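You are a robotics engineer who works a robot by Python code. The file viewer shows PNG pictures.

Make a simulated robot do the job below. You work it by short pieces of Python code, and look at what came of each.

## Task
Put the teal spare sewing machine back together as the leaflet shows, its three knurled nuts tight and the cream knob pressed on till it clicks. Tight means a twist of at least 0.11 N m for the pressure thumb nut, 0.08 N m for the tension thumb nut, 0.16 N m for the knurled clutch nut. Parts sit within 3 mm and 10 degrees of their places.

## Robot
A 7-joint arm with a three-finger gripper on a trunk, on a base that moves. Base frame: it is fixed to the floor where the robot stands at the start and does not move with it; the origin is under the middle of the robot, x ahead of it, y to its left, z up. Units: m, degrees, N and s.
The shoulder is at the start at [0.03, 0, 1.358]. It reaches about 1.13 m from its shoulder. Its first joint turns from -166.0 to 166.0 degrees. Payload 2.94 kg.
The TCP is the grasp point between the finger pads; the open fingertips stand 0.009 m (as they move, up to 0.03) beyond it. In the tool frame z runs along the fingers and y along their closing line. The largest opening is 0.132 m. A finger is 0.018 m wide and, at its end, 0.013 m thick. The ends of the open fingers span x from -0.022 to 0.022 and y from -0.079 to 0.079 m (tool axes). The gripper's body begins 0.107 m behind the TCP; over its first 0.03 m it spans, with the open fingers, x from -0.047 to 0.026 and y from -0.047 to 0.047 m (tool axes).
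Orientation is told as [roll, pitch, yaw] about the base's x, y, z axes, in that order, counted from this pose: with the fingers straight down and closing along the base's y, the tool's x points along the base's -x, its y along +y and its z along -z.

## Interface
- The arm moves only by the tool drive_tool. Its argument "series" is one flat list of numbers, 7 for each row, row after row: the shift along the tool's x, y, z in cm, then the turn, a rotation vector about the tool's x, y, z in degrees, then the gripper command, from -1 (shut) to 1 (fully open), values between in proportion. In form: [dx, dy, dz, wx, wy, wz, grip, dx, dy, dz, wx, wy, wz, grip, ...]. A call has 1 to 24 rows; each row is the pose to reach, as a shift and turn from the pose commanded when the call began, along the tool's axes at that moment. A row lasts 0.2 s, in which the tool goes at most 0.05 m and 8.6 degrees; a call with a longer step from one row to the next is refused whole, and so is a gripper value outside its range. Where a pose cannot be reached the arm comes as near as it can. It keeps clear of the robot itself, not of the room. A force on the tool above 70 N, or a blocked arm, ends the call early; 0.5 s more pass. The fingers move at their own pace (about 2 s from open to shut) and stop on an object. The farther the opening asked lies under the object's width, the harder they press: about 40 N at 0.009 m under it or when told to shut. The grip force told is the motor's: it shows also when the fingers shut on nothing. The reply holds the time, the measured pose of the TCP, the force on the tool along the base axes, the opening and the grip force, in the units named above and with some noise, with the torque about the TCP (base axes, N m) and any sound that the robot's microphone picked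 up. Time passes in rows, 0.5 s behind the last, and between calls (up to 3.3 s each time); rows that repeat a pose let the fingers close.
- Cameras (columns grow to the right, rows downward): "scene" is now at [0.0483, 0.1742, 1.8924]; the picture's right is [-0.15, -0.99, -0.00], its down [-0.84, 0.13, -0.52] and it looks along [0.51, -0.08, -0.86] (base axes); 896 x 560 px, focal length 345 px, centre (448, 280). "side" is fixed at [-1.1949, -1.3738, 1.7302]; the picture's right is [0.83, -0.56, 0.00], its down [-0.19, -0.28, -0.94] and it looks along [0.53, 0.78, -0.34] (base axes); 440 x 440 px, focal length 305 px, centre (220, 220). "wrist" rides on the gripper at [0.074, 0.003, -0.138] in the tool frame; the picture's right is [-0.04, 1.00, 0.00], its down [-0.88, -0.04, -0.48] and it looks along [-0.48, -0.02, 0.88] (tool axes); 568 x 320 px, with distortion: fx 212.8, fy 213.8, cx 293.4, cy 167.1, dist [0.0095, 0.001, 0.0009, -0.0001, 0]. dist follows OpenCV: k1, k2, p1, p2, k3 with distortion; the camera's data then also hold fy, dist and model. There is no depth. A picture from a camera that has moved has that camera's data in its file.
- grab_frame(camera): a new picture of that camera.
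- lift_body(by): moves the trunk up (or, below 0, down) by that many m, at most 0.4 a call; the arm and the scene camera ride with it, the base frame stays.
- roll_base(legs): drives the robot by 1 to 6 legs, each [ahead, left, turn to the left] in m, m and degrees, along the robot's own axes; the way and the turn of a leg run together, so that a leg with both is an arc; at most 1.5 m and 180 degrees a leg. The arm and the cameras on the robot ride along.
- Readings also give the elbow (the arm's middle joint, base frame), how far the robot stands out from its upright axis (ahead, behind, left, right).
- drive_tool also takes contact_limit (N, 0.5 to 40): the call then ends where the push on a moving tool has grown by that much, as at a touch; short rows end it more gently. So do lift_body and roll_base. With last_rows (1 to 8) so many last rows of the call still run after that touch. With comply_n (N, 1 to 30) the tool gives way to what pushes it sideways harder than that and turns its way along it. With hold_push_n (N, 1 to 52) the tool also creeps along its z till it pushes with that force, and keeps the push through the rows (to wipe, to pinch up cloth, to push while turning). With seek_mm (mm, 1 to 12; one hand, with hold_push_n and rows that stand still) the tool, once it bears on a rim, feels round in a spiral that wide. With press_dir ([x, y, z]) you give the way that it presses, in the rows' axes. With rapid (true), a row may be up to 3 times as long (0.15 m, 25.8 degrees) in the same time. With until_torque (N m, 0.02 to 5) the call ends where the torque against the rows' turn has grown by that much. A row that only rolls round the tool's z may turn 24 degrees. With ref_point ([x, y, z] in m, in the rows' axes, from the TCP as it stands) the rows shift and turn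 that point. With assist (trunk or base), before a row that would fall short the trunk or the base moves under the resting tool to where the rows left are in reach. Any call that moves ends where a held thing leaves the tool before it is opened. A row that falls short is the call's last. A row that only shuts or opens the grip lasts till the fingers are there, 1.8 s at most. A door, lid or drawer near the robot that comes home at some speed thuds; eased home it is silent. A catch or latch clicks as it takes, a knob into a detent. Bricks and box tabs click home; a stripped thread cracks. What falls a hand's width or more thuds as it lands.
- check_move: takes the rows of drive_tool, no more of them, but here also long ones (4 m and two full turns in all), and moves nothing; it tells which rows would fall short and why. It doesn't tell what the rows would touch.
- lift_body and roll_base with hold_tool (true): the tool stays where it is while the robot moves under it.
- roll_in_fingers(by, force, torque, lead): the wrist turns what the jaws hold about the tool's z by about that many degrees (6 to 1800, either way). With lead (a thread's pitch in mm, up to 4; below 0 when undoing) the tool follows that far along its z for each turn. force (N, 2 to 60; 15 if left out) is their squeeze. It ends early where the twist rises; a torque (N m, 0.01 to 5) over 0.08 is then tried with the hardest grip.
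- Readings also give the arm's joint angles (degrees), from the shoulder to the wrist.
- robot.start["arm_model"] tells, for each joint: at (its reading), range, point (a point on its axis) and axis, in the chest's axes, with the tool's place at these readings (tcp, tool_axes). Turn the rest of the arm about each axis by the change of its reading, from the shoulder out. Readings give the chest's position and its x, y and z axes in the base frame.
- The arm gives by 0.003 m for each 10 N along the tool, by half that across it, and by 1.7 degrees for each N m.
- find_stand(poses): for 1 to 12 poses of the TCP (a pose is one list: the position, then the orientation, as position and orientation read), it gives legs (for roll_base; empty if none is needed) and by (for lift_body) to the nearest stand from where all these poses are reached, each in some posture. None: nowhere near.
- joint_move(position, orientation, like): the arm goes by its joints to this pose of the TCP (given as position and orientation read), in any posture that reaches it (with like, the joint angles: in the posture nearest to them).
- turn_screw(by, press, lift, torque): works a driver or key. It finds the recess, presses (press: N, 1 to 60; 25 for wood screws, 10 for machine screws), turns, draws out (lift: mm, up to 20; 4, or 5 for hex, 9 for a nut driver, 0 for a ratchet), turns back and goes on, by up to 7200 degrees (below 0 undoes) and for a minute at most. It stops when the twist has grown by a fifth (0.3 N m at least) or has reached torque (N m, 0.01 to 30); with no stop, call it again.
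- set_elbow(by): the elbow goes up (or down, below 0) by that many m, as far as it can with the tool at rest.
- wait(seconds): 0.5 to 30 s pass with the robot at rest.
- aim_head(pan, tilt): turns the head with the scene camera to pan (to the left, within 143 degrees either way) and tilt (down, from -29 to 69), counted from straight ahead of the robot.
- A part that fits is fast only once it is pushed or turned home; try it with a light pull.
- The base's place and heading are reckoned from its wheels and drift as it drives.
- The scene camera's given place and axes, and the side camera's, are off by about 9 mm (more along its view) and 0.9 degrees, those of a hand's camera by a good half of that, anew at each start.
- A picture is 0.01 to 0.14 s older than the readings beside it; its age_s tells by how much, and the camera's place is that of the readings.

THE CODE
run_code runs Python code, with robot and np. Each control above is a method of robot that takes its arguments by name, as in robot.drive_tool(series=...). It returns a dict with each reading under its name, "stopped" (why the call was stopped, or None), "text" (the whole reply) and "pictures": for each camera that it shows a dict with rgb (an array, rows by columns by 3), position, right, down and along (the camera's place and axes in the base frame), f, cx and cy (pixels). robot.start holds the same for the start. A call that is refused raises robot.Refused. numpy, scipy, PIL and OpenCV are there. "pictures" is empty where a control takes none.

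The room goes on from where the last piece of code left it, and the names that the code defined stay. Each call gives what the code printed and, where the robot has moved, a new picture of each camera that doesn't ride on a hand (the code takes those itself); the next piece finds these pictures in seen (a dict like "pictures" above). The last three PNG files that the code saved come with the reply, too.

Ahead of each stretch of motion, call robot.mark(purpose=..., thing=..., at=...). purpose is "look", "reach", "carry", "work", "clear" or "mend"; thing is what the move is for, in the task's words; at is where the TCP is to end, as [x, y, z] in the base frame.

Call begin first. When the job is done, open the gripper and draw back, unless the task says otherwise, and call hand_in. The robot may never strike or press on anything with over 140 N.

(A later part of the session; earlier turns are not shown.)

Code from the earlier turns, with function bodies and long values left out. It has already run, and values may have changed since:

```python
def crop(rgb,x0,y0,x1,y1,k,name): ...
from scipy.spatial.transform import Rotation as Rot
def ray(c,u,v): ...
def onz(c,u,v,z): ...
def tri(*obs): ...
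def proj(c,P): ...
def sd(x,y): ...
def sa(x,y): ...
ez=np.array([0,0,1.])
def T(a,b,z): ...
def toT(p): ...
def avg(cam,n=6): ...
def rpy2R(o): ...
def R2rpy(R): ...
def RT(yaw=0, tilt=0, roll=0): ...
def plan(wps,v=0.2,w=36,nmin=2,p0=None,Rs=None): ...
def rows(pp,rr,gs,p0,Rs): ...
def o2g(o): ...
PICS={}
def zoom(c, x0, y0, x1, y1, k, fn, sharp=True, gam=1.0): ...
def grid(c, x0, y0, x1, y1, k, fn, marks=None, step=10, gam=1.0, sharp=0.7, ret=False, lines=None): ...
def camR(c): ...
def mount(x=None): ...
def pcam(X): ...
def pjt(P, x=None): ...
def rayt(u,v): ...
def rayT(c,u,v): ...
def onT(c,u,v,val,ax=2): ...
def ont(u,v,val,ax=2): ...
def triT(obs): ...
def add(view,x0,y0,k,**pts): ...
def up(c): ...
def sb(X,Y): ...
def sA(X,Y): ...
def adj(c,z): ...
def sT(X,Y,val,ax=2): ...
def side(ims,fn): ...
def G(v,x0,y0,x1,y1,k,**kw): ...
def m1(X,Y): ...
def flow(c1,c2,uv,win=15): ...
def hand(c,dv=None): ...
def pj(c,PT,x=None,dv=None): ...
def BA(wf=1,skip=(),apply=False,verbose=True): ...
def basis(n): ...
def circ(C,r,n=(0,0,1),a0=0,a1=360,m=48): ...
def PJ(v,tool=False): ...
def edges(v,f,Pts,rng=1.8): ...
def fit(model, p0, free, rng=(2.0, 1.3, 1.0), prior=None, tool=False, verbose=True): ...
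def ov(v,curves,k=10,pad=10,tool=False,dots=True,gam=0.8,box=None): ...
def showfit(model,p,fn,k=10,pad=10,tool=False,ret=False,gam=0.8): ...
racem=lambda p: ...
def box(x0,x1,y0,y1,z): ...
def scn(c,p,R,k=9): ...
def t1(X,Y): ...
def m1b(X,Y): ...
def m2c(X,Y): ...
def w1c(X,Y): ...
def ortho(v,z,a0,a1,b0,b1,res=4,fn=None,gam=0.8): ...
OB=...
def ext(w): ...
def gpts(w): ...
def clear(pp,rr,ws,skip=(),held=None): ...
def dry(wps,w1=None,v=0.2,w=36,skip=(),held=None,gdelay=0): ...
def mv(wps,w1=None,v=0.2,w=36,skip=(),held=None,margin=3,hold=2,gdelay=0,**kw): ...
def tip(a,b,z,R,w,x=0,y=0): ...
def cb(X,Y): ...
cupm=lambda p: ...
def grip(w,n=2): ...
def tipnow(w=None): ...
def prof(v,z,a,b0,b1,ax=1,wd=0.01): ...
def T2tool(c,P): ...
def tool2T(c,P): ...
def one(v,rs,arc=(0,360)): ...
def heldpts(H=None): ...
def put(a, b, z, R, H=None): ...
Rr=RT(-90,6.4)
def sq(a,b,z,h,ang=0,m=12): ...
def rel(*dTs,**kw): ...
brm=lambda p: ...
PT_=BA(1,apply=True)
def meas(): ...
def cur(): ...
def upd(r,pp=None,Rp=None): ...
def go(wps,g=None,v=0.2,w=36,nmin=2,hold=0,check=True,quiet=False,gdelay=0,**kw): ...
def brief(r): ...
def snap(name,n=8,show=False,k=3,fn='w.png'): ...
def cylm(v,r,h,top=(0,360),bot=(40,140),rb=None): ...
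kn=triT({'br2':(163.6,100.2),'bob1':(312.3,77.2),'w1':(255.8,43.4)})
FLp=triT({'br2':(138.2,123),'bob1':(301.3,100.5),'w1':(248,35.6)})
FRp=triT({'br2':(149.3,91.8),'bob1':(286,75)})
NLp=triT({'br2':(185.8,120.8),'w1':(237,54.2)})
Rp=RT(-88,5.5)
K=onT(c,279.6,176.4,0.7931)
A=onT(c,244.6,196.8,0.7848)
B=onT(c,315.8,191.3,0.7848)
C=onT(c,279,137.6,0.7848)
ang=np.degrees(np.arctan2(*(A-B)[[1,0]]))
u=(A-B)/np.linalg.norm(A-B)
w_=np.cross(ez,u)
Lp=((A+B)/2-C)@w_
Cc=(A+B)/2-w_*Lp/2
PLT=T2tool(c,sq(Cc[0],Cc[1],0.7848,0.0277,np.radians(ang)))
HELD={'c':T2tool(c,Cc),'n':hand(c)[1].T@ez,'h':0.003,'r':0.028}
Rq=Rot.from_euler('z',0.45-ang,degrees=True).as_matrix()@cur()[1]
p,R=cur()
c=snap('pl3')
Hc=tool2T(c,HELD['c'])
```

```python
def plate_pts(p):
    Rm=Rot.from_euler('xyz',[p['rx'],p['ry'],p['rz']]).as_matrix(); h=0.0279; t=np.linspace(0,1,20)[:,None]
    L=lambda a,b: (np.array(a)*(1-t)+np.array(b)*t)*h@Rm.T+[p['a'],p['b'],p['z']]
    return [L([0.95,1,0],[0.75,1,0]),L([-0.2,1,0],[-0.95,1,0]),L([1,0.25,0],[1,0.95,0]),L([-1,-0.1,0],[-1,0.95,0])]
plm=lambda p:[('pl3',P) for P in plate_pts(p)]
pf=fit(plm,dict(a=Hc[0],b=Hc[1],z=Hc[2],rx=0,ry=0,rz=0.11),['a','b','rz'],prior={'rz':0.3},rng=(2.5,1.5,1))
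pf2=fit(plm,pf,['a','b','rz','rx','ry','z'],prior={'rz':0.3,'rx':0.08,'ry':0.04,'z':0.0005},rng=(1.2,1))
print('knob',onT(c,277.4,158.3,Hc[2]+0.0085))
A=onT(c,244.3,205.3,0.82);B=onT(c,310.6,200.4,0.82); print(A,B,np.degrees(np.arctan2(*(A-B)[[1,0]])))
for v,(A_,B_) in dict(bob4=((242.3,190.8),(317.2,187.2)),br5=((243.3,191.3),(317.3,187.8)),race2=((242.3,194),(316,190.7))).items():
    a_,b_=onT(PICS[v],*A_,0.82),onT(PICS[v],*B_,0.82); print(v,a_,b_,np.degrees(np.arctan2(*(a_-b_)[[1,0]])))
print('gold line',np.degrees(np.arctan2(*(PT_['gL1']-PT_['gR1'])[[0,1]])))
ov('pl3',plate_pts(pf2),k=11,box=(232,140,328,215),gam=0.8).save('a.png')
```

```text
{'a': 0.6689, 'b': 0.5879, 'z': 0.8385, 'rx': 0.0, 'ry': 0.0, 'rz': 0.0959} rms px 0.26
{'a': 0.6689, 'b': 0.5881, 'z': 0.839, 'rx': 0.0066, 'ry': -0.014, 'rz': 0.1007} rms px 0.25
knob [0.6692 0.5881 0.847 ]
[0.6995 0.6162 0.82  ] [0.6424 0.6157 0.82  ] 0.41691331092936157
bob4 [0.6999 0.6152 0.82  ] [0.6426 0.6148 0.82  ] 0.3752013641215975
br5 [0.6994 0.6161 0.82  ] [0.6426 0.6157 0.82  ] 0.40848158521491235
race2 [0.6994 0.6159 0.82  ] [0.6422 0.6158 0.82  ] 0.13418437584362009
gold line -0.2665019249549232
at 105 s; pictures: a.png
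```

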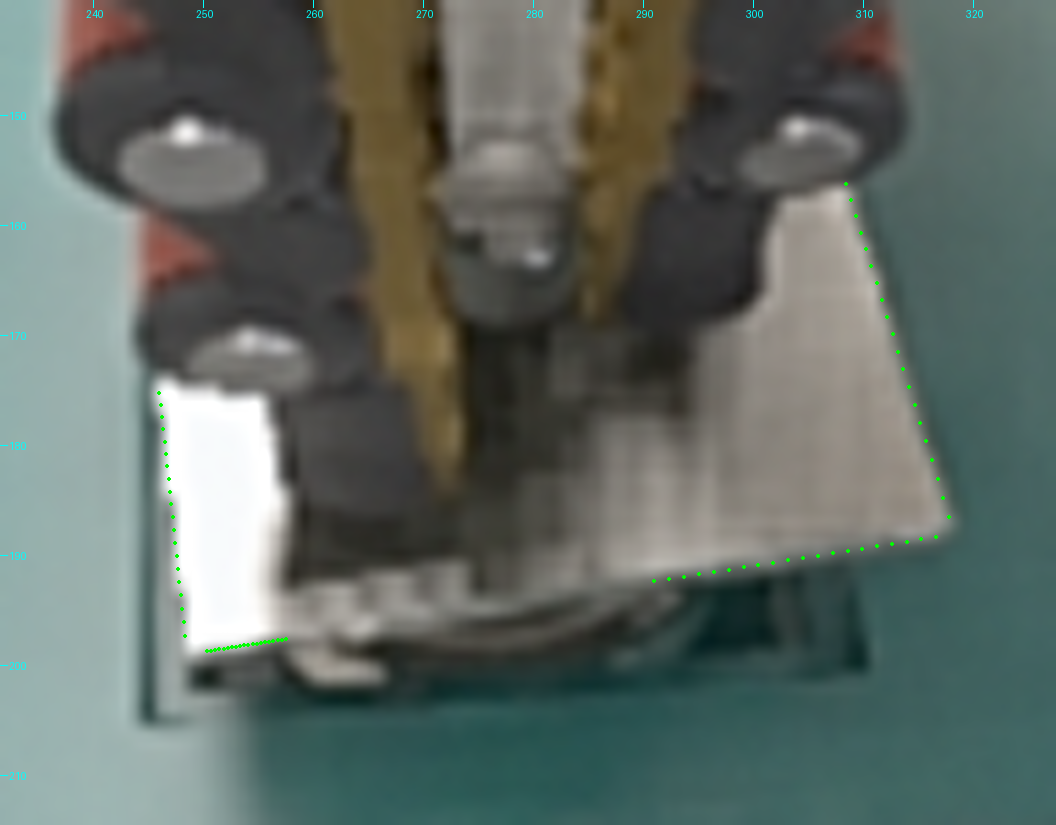

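```python
HELD['c']=T2tool(c,[0.6689,0.588,0.8387])
Rq=Rot.from_euler('z',-5.25,degrees=True).as_matrix()@cur()[1]
p,R=cur(); dP=T(0.671-0.6689,0.5874-0.588,-0.0125)+(R@HELD['c']-Rq@HELD['c'])
go([(p+dP,Rq)],v=0.03,w=12,hold=2,contact_limit=3)
c=snap('pl4'); Hc=tool2T(c,HELD['c']); print(Hc)
plm=lambda p:[('pl4',P) for P in plate_pts(p)]
pf=fit(plm,dict(a=Hc[0],b=Hc[1],z=Hc[2],rx=0,ry=0,rz=0.007),['a','b','rz'],prior={'rz':0.3},rng=(1.5,1))
side([ov('pl4',plate_pts(pf)+[sq(0.671,0.5874,0.820,0.0286,0.007)],k=9,box=(232,135,328,215),gam=0.6),G('pl4',232,135,328,215,9,gam=0.6)],'a.png')
```

```text
t 106.4 T [0.671  0.5891 0.8585] rpy [0.3, -5.6, -118.1] FT [ 0.2 -0.3 -1.3] MT [-0.01 -0.    0.02] open 0.0104 gf 15.6 q [-28.1, 42.6, 20.6, 54.6, -3.6, 66.3, 147.8] elb [0.42 0.32 1.29]
snap pl4 cam-tcp [ 0.1  1.3 -0.1] est-cmd [ 0.1  0.3 -0.1] tip [0.6709 0.5868 0.8285]
[0.6713 0.5872 0.826 ]
{'a': 0.6714, 'b': 0.587, 'z': 0.826, 'rx': 0.0, 'ry': 0.0, 'rz': 0.0169} rms px 0.18
at 106 s; pictures: scene, side, a.png
```

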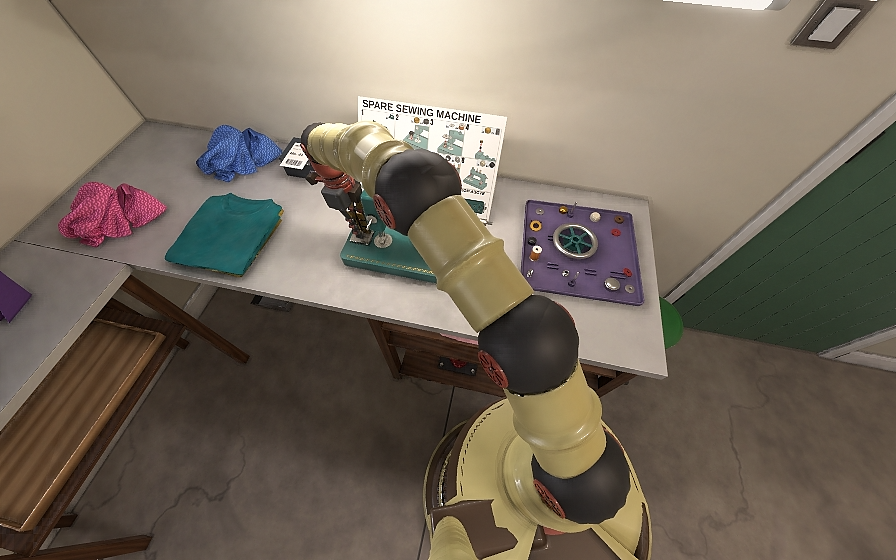

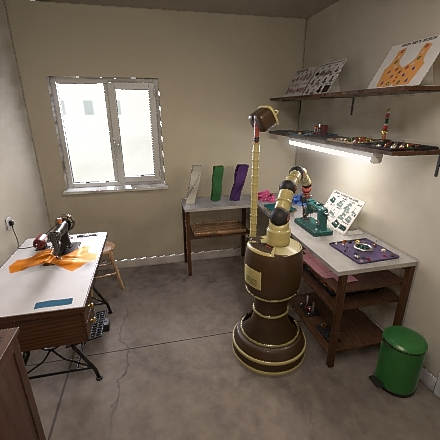

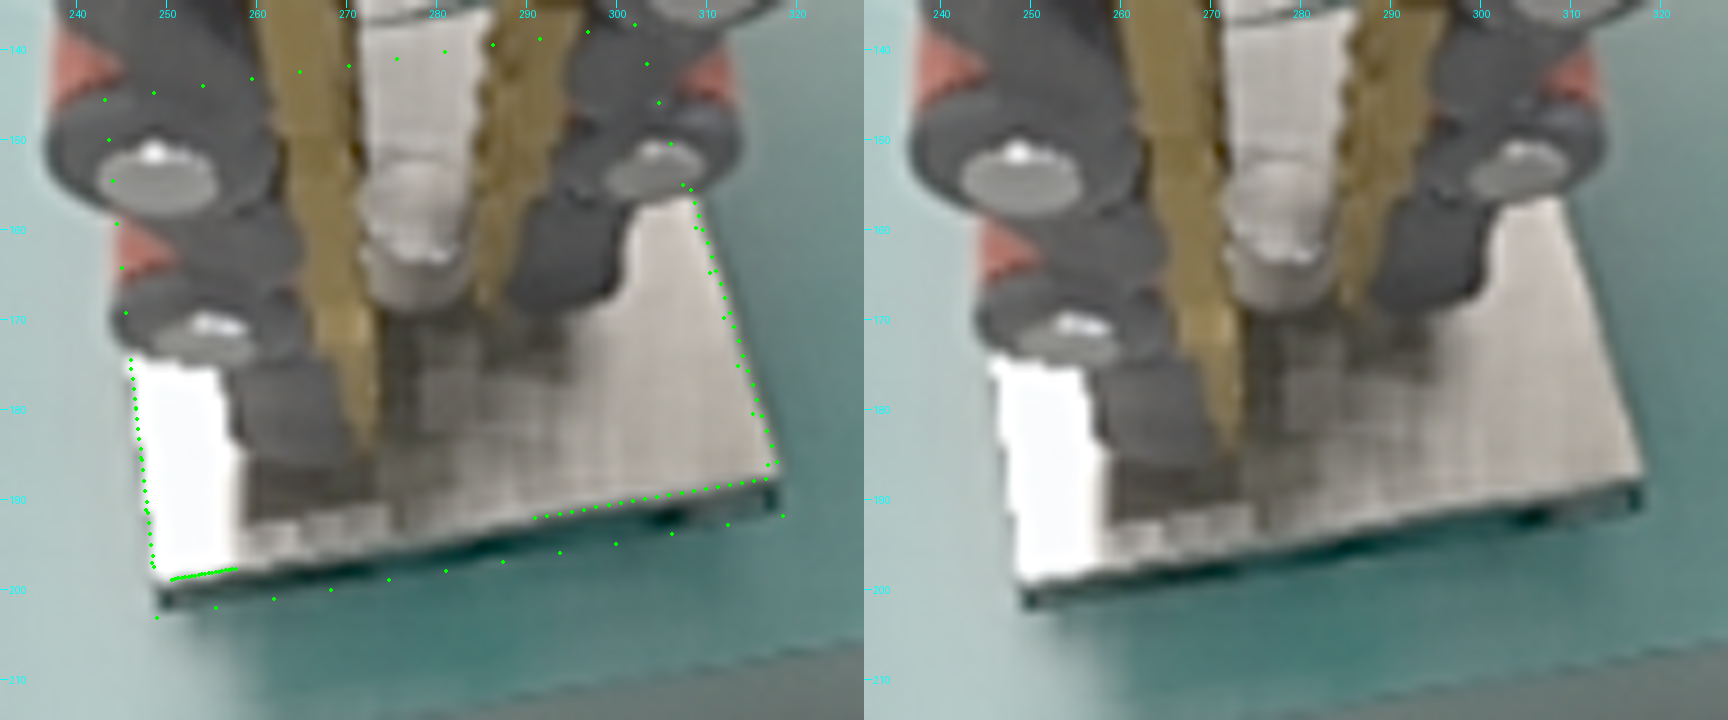

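```python
Rq=Rot.from_euler('z',-0.5,degrees=True).as_matrix()@cur()[1]
p,R=cur()
go([(p+T(-0.0002,-0.0001,-0.002),Rq),(p+T(-0.0002,-0.0001,-0.009),Rq)],v=0.01,w=12,contact_limit=3)
c=snap('pl5'); Hc=tool2T(c,HELD['c']); print(Hc)
G('pl5',232,125,328,215,11,gam=0.7).save('a.png')
```

```text
t 108.2 T [0.6715 0.5905 0.8534] rpy [0.2, -5.7, -118.6] FT [ 0.1 -0.9  0.2] MT [-0.02  0.02  0.01] open 0.0104 gf 15.7 q [-28.1, 43.0, 20.7, 54.5, -3.6, 66.0, 148.3] elb [0.42 0.31 1.28]
   >> stopped in row 6: the force on the tool changed by as much as was asked; the commanded pose now lies on the row's line, as far along as the tool got
snap pl5 cam-tcp [ 0.3 -0.5 -0.4] est-cmd [ 0.2 -0.3 -0.2] tip [0.6714 0.5872 0.8232]
[0.6719 0.5876 0.8208]
at 108 s; pictures: scene, side, a.png
```

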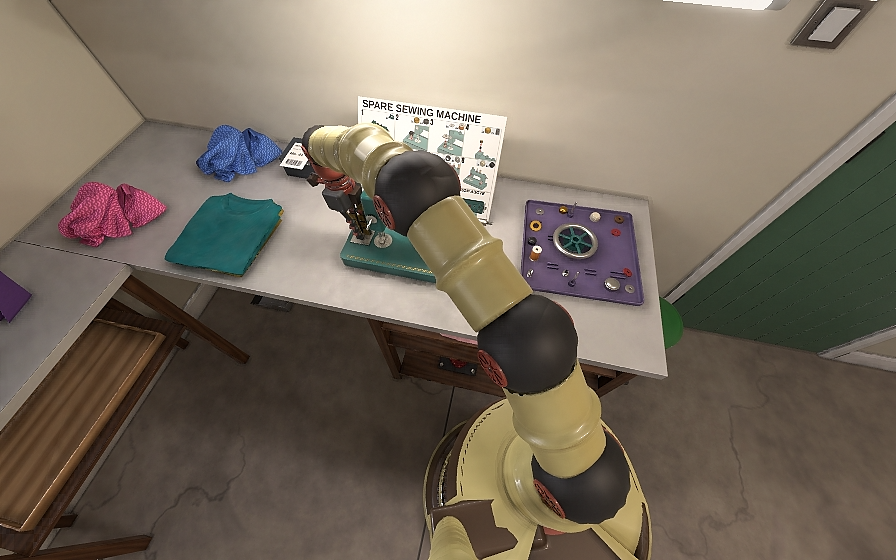

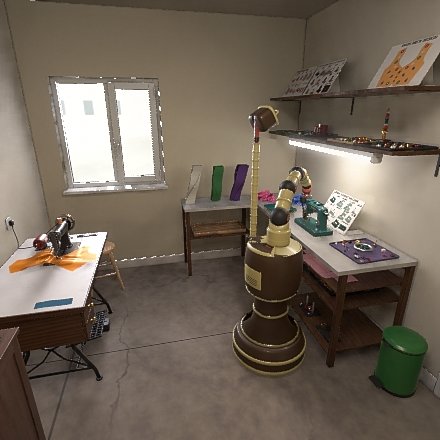

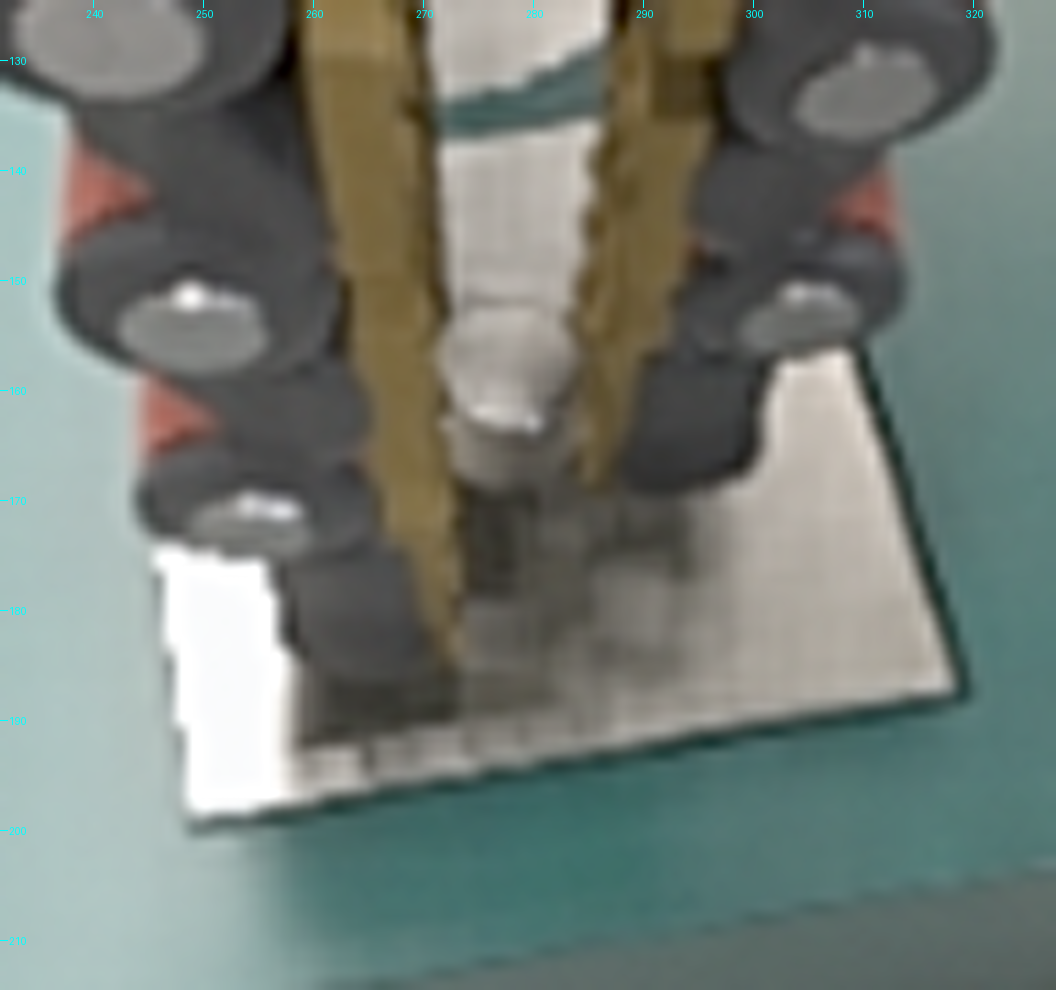

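```python
robot.mark(purpose='clear',thing='cover plate',at=list(cur()[0]+T(0,0.004,0.04)))
r=rel((0,0,0.0),g=o2g(0.018),nmin=2,hold=2,quiet=True)
r=rel((0,0.005,0.045),v=0.1,hold=1,g=o2g(0.024))
c=snap('pl6')
side([G('pl6',235,140,325,220,10,gam=0.7),ortho('pl6',0.82,0.632,0.71,0.548,0.626,10,gam=0.7)],'a.png')
s_=avg('scene'); G(s_,340,215,400,260,14).save('b.png')
```

```text
t 110.6 T [0.6717 0.5951 0.8988] rpy [0.2, -5.5, -118.5] FT [0.6 0.2 0.1] MT [ 0.02  0.01 -0.01] open 0.0237 gf 0.1 q [-28.4, 41.7, 18.7, 53.7, -3.5, 70.2, 148.2] elb [0.42 0.32 1.3 ]
snap pl6 cam-tcp [-0.3 -0.8 -0.1] est-cmd [-0.3 -0.5  0.2] tip [0.6714 0.5917 0.8687]
at 111 s; pictures: scene, side, a.png, b.png
```

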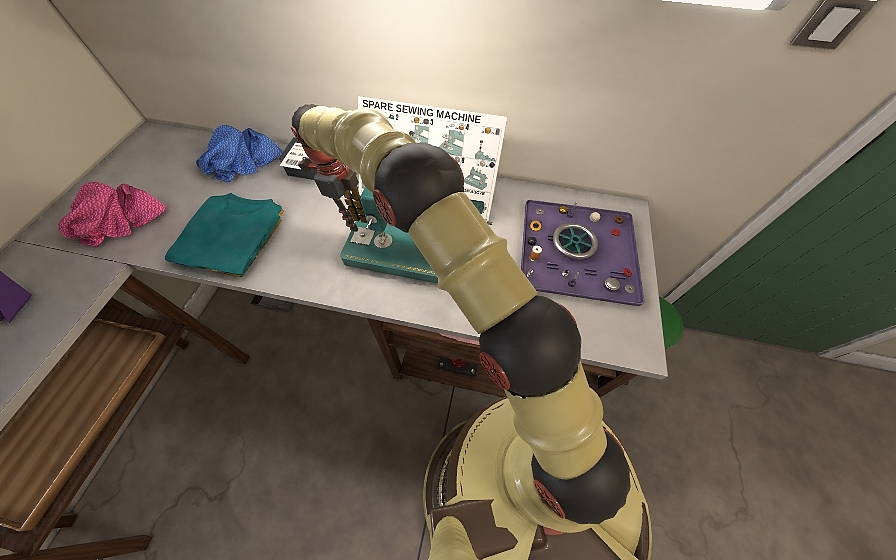

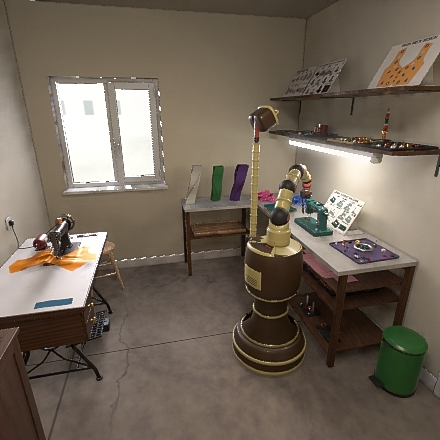

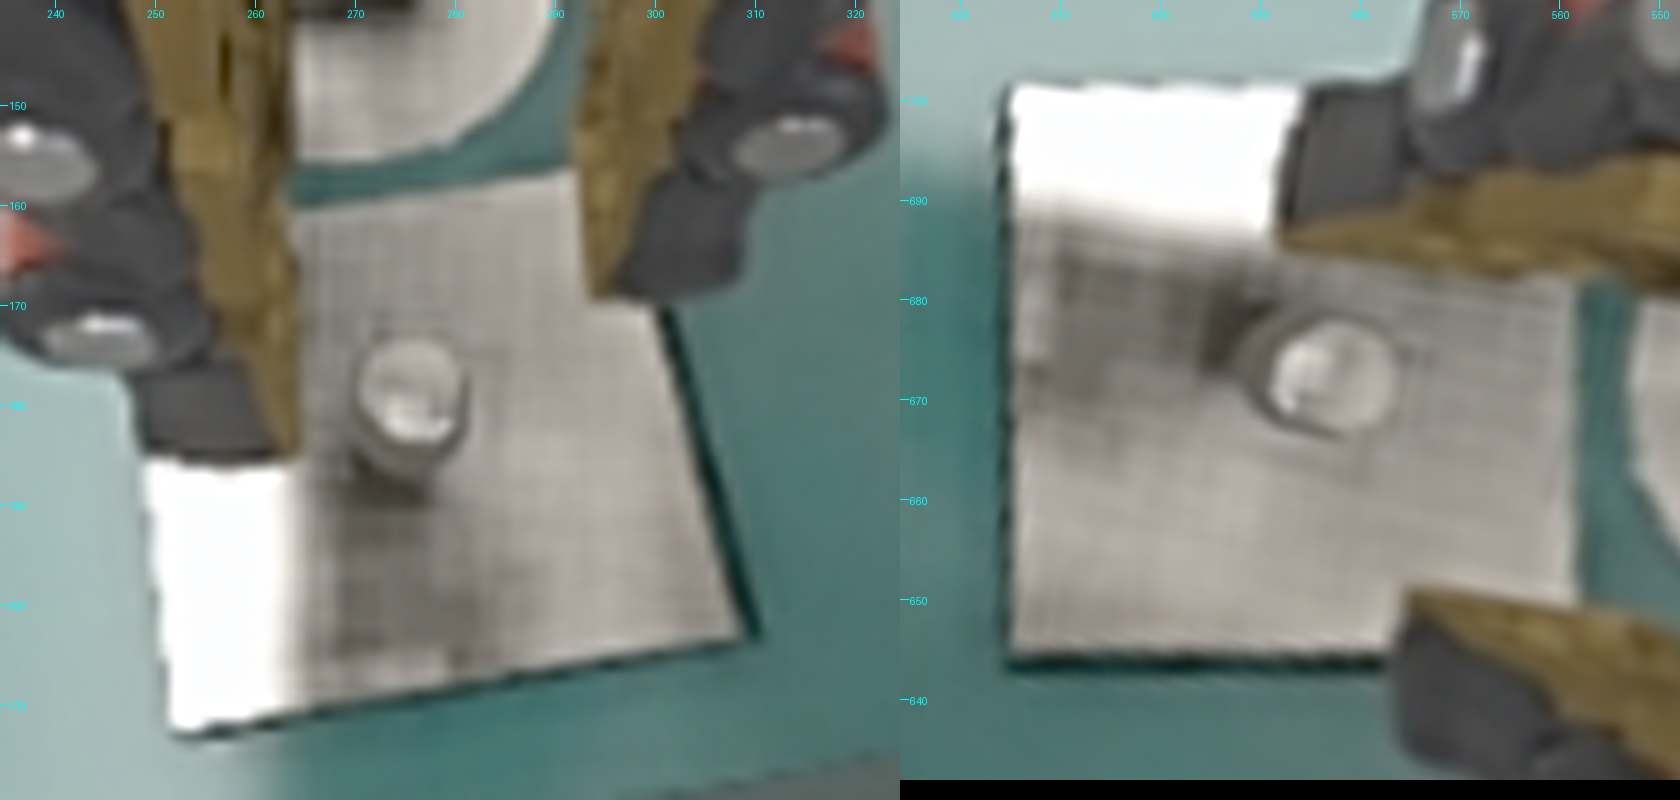

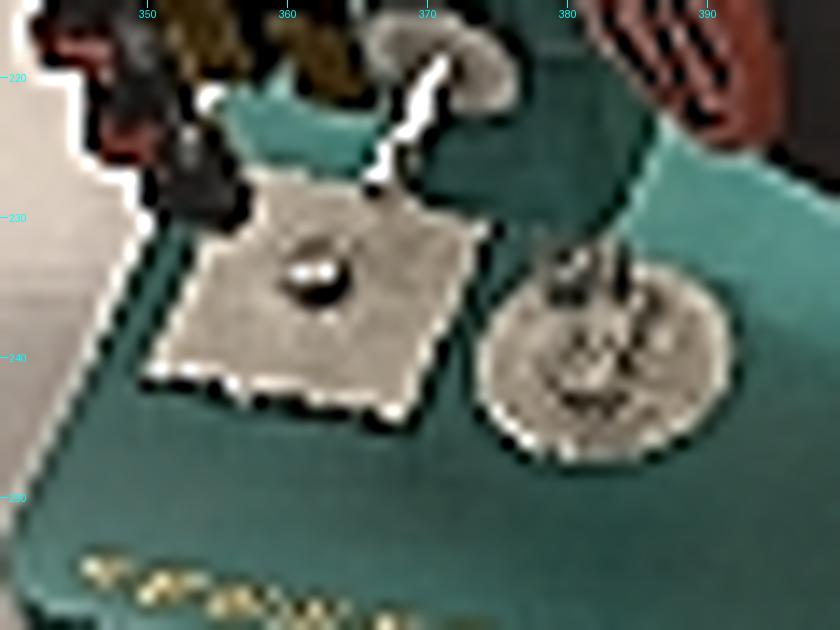

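```python
Rs=RT(0,8)
sp=np.array([0.6729,0.1008,0.803])
robot.mark(purpose='reach',thing='pressure spring',at=list(tip(sp[0],sp[1],0.796,Rs,0.013)))
mv([(T(0.61,0.615,0.90),RT(-92,6)),(T(0.535,0.57,0.90),RT(-80,6)),(T(0.525,0.38,0.90),RT(-50,7)),(T(0.57,0.16,0.895),RT(-15,8)),(tip(sp[0]-0.002,sp[1],0.828,Rs,0.024),Rs)],w1=0.024,v=0.24,margin=3)
c=snap('sp1',show=True)
side([G('sp1',245,140,315,220,10,gam=0.8),G('cup3',245,185,290,230,12),G('m1',500,170,530,200,14)],'a.png')
```

```text
clearance mm {'arm': 12.3, 'head': 13.3, 'stud': 21.0, 'springP': 23.7}
t 115.9 T [0.6673 0.102  0.8568] rpy [-0.1, -7.8, -21.3] FT [-0.   0.1 -0.1] MT [-0.04 -0.01 -0.01] open 0.0237 gf 0.1 q [13.2, 0.9, 37.3, 105.3, -2.5, 28.6, 10.3] elb [0.35 0.06 1.43]
snap sp1 cam-tcp [0.8 0.4 1.5] est-cmd [0.7 0.8 0.2] tip [0.6718 0.1021 0.8277]
at 116 s; pictures: scene, side, w.png, a.png
```

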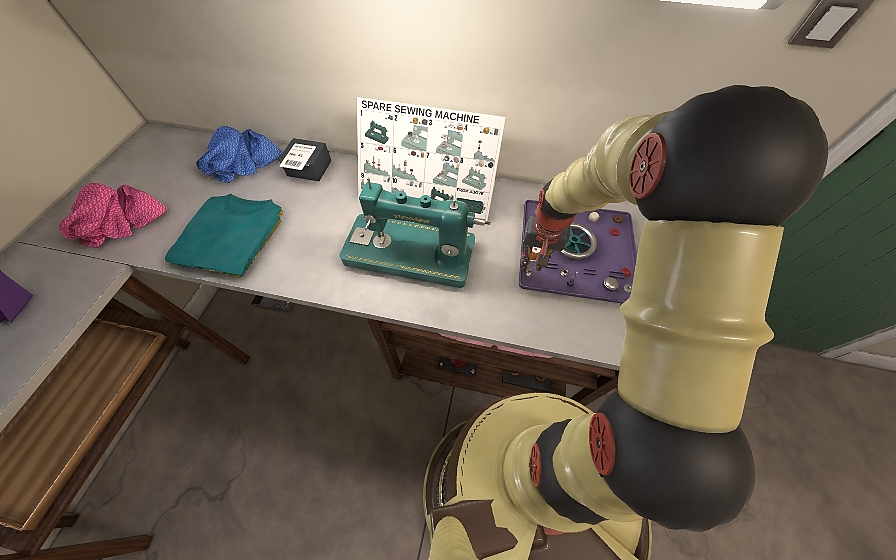

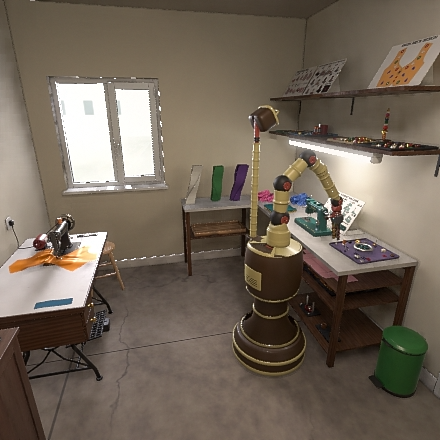

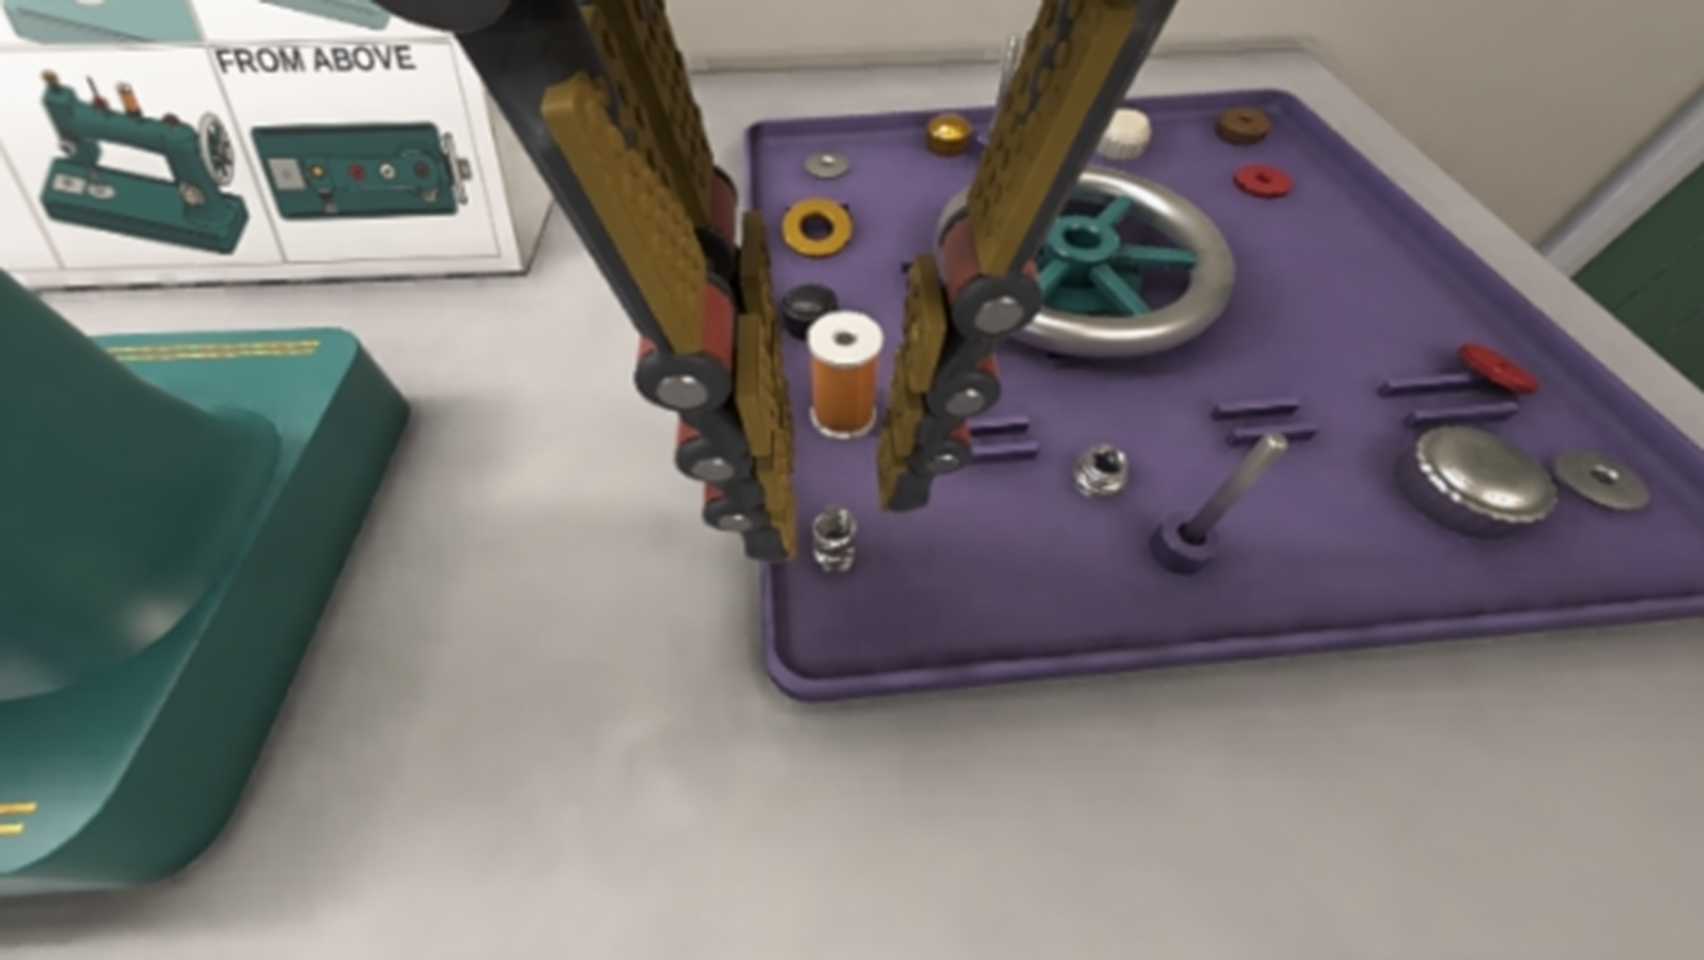

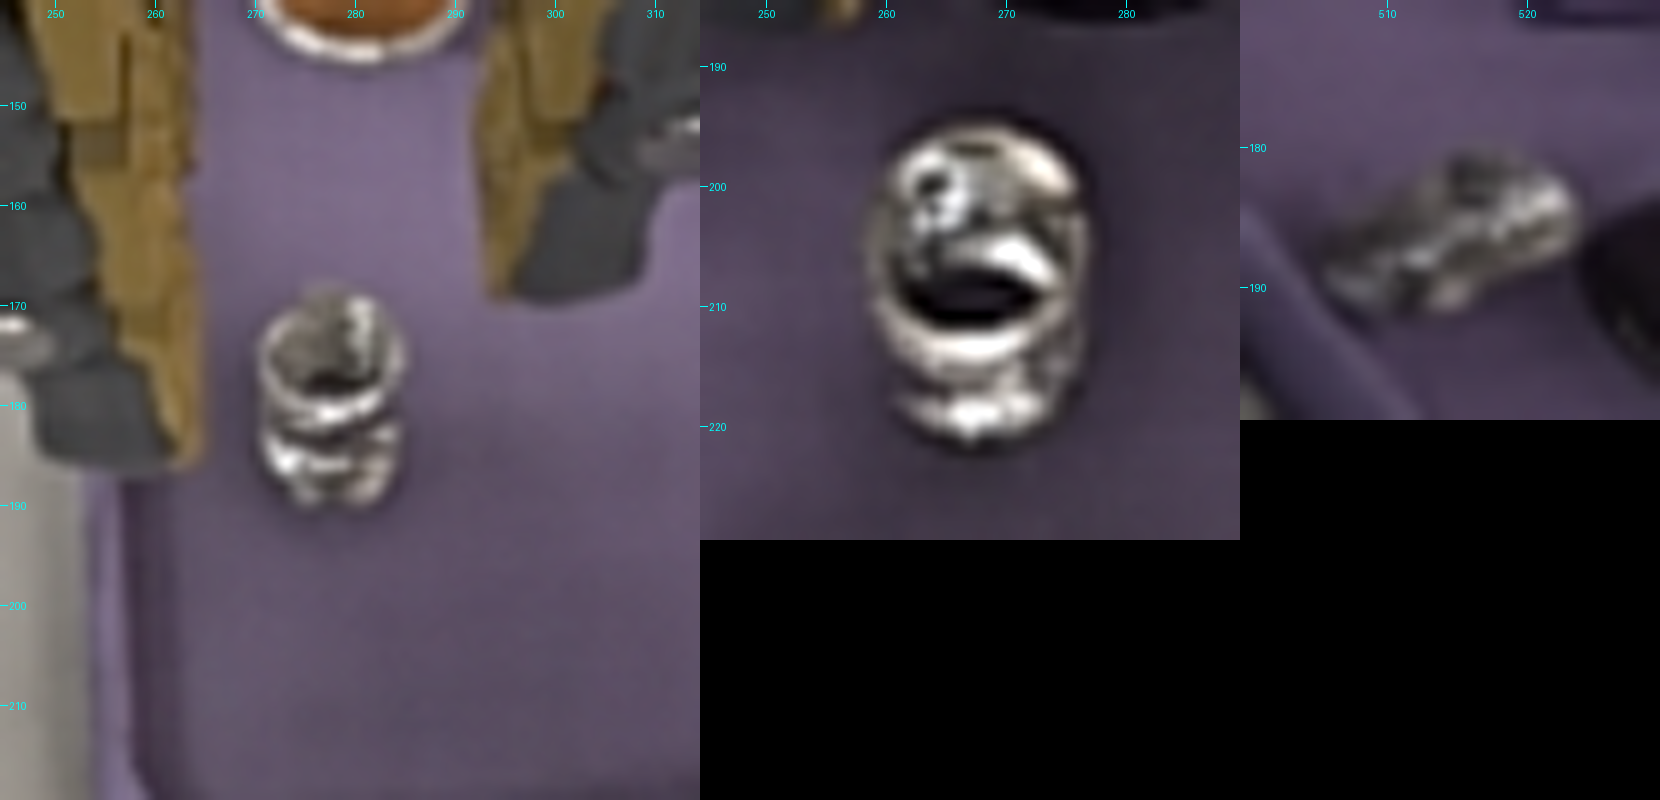

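```python
sp=triT({'sp1':(277.6,174.6),'cup3':(267.7,204.8),'tray1':t1(181,1105)}); print(sp,onT(c,277.6,174.6,sp[2]))
s_=onT(c,277.6,174.6,sp[2])
r=go([(tip(s_[0],s_[1]-0.0007,sp[2]-0.0068,Rs,0.013),Rs)],g=o2g(0.020),v=0.05,hold=1,contact_limit=3)
grip(0.009,3); c=snap('sp2')
G('sp2',245,130,315,200,10,gam=0.8).save('a.png')
```

```text
[0.6732 0.1019 0.8031] [0.6734 0.1023 0.8031]
t 118.0 T [0.6686 0.1016 0.8289] rpy [0.1, -7.8, -21.2] FT [0.1 0.3 0.2] MT [ 0.    0.02 -0.01] open 0.02 gf 0.2 q [13.5, 3.3, 39.1, 104.6, -2.0, 25.1, 9.6] elb [0.37 0.06 1.42]
   >> stopped in row 6: the force on the tool changed by as much as was asked; the commanded pose now lies on the row's line, as far along as the tool got
t 119.5 T [0.6684 0.1018 0.8294] rpy [0.1, -7.7, -21.2] FT [-0.1  0.1 -0.2] MT [0.03 0.   0.  ] open 0.0129 gf 16.2 q [13.5, 3.3, 39.1, 104.6, -2.1, 25.2, 9.7] elb [0.37 0.06 1.42]
snap sp2 cam-tcp [-0.1 -1.2 -1.8] est-cmd [-0.2 -0.4 -0.4] tip [0.6724 0.1013 0.7986]
at 120 s; pictures: scene, side, a.png
```

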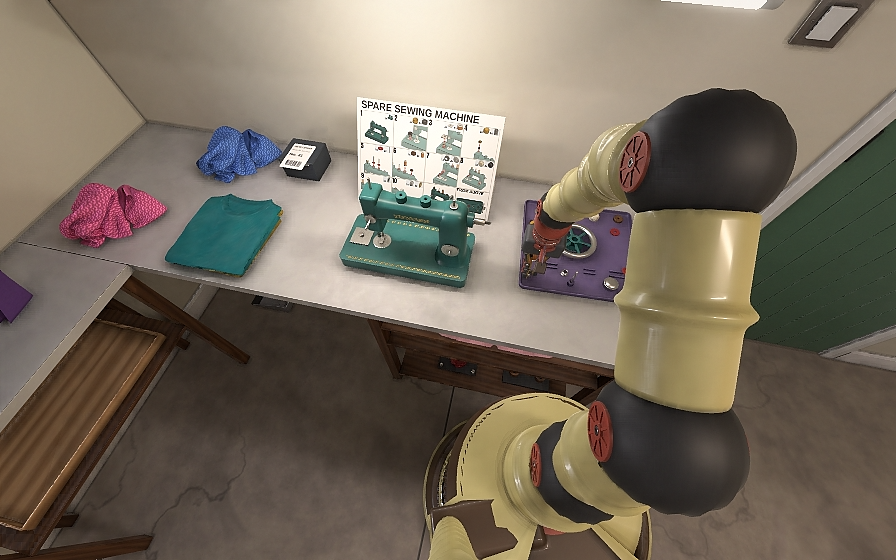

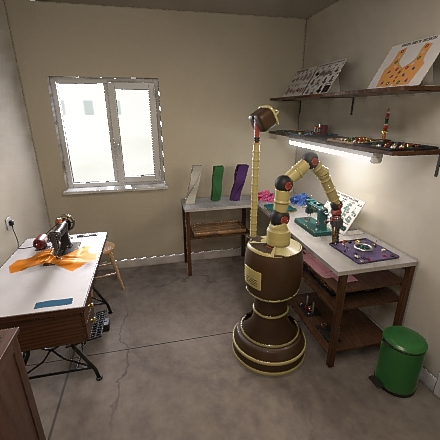

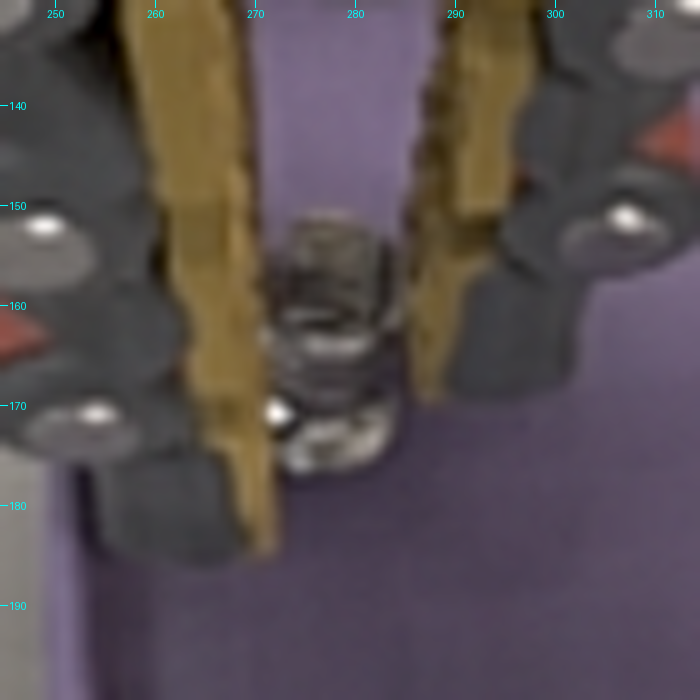

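```python
HELD={'c':T2tool(c,onT(c,277.5,157.7,0.8031)),'n':hand(c)[1].T@ez,'h':0.0205,'r':0.007}; print(HELD)
OB.pop('springP')
bar=onT(PICS['m1'],*m1(436,78),0.6728,0); print(bar,onT(PICS['m1'],*m1(432,263),0.6728,0),onT(PICS['m1'],*m1(896,259),0.6728,0))
robot.mark(purpose='carry',thing='pressure spring',at=list(put(bar[0],bar[1],1.04,Rs)))
p,R=cur()
mv([(p+T(-0.004,-0.002,0.04),Rs),(T(0.60,0.17,0.98),Rs),(T(0.59,0.34,1.09),Rs),(T(0.63,0.48,1.115),Rs),(put(bar[0],bar[1],bar[2]+0.0205+0.018,Rs),Rs)],held=heldpts(),skip=('table',),v=0.2)
c=snap('sp3',show=True); Hc=tool2T(c,HELD['c']); print(Hc)
side([ov('sp3',[circ(Hc,0.0068),circ(Hc-[0,0,0.0205],0.0068),circ(bar,0.003,m=16),circ(bar-[0,0,0.032],0.003,m=16)],k=10,box=(245,135,315,225),gam=0.7),G('sp3',245,135,315,225,10,gam=0.7)],'a.png')
```

```text
{'c': array([-0.0014,  0.0005,  0.0258]), 'n': array([-0.1336,  0.0021, -0.991 ]), 'h': 0.0205, 'r': 0.007}
[0.6728 0.5256 1.0494] [0.6728 0.5257 1.0175] [0.6728 0.4495 1.0151]
clearance mm {'bar': 17.5, 'pillar': 22.0}
t 123.9 T [0.6693 0.5236 1.1154] rpy [0.1, -7.7, -21.2] FT [-0.2 -0.1 -0.3] MT [ 0.02  0.01 -0.01] open 0.0129 gf 16.0 q [-25.6, 21.5, 13.7, 66.3, -5.8, 73.0, 48.3] elb [0.35 0.21 1.43]
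snap sp3 cam-tcp [-1.3  0.4 -0.6] est-cmd [ 0.1 -0.5  0.8] tip [0.6727 0.5238 1.0852]
[0.6735 0.5244 1.0897]
at 124 s; pictures: scene, side, w.png, a.png
```

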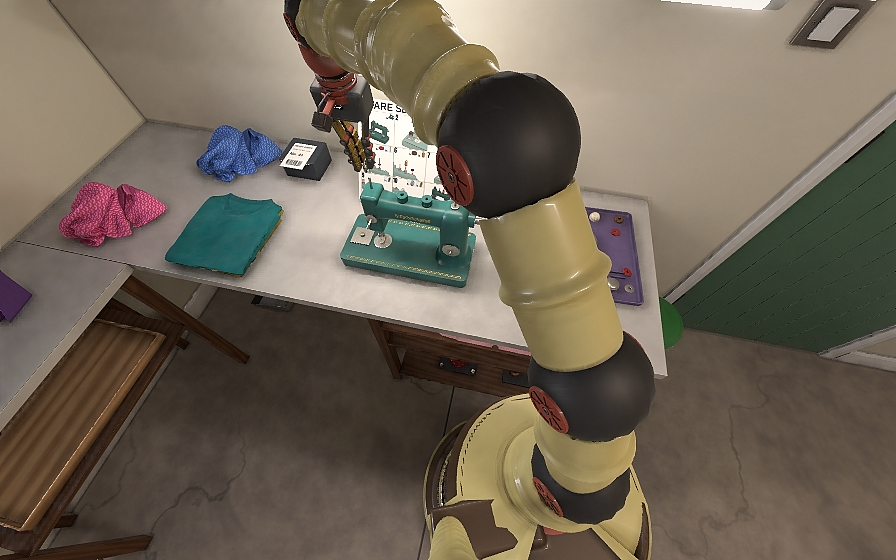

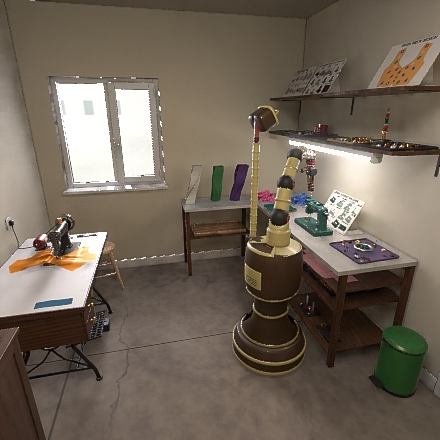

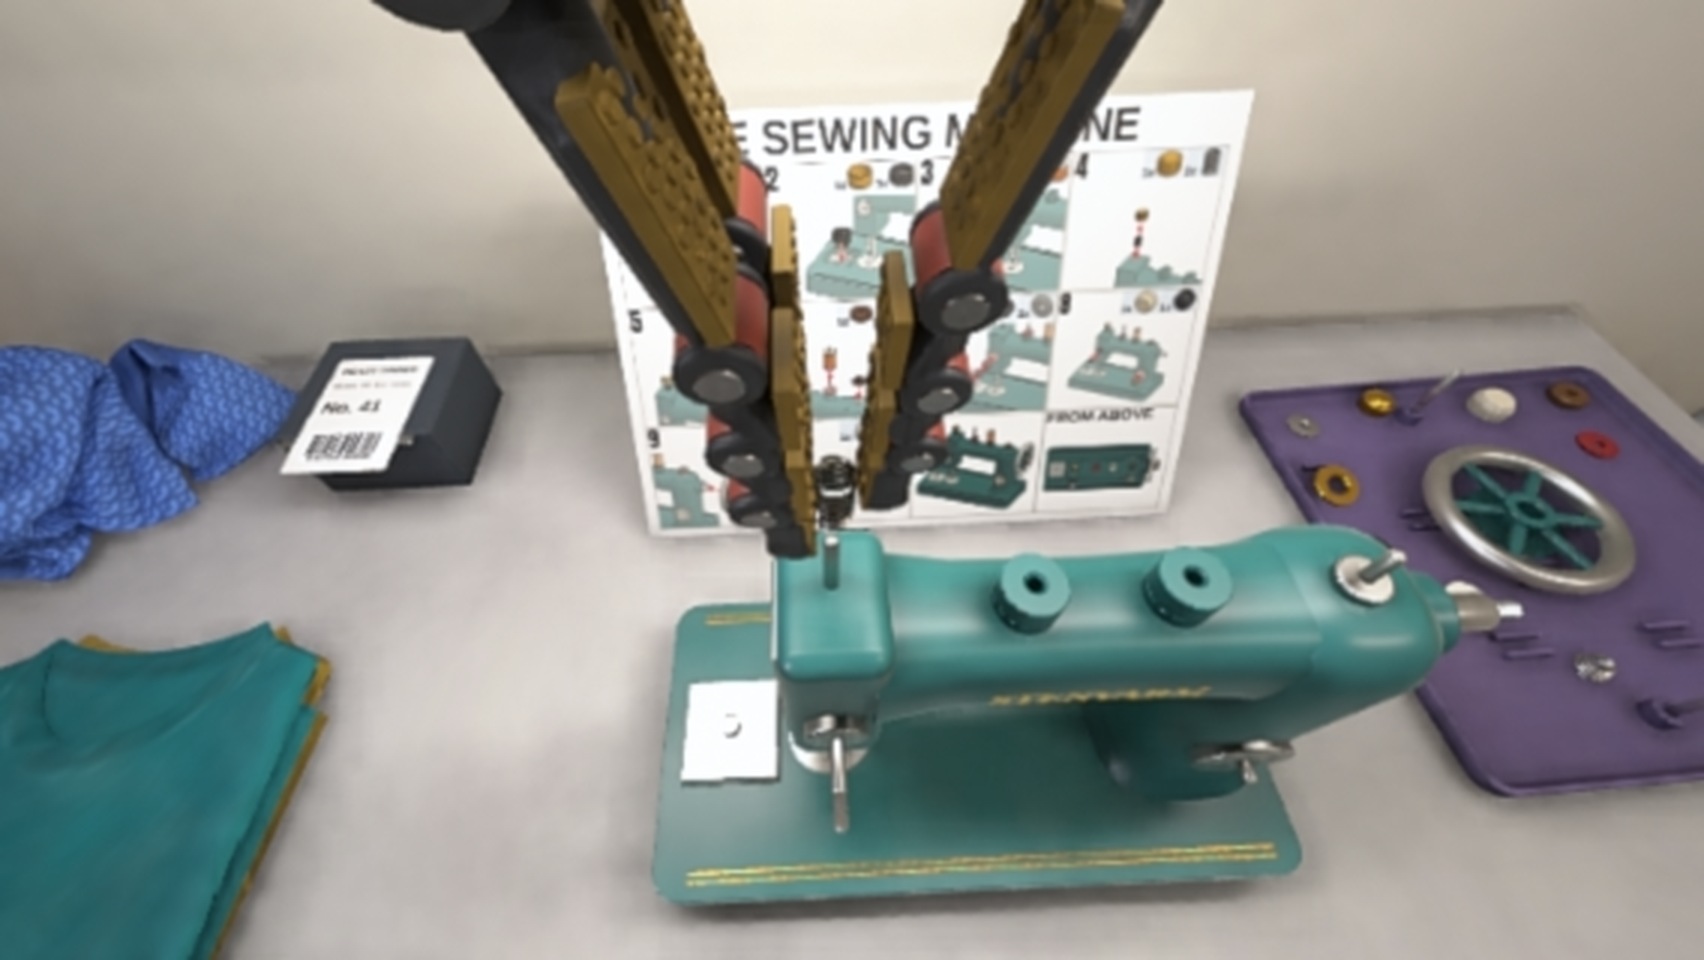

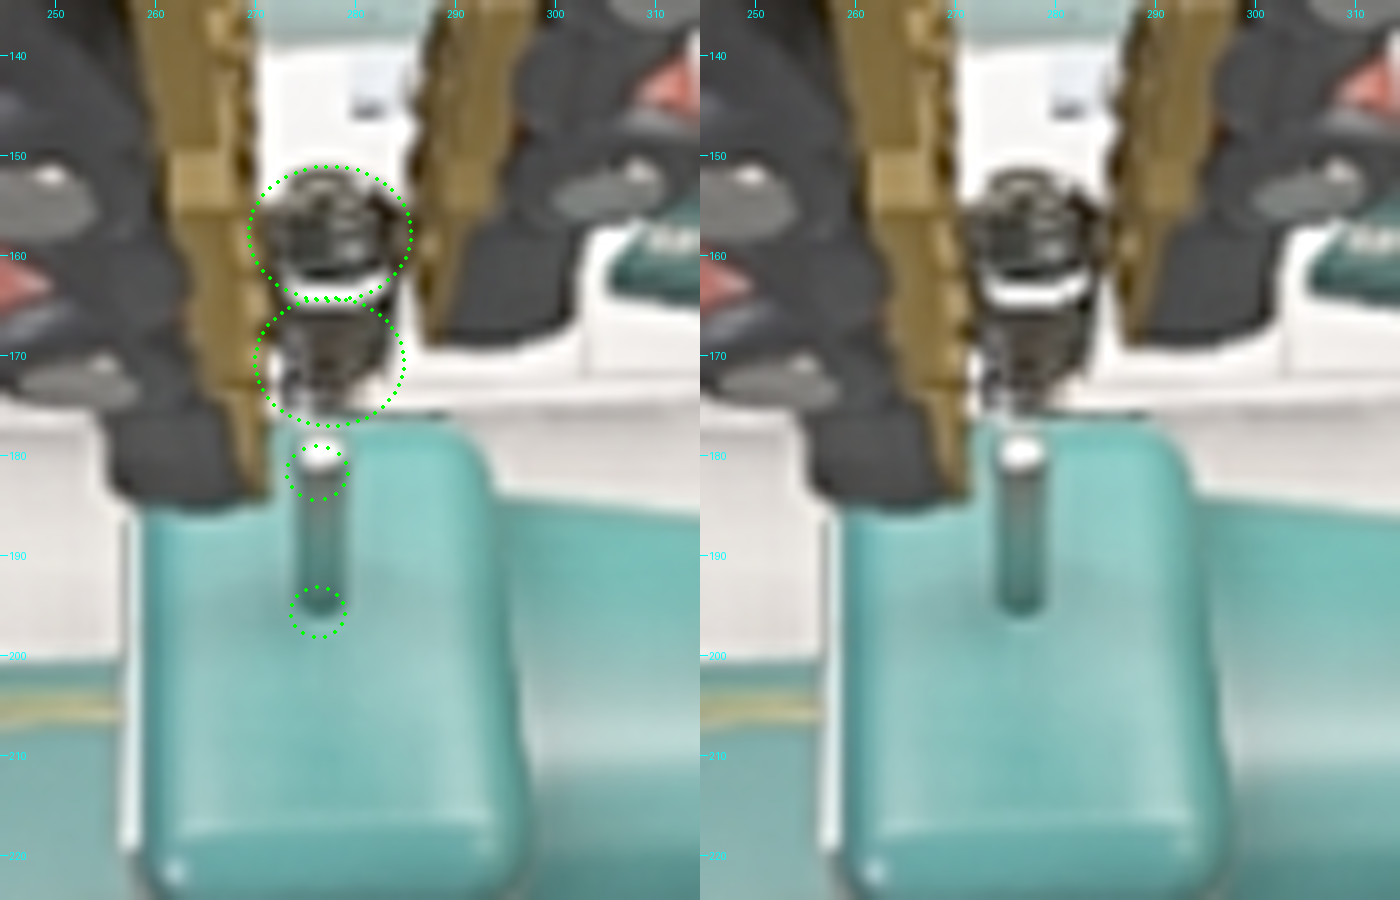

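```python
side([G('sp3',325,175,420,215,9),G('sp3',435,170,515,215,9)],'a.png')
side([G('sp3',215,220,300,300,9),G('sp3',390,235,445,295,9)],'b.png')
```

```text
at 124 s; pictures: a.png, b.png
```

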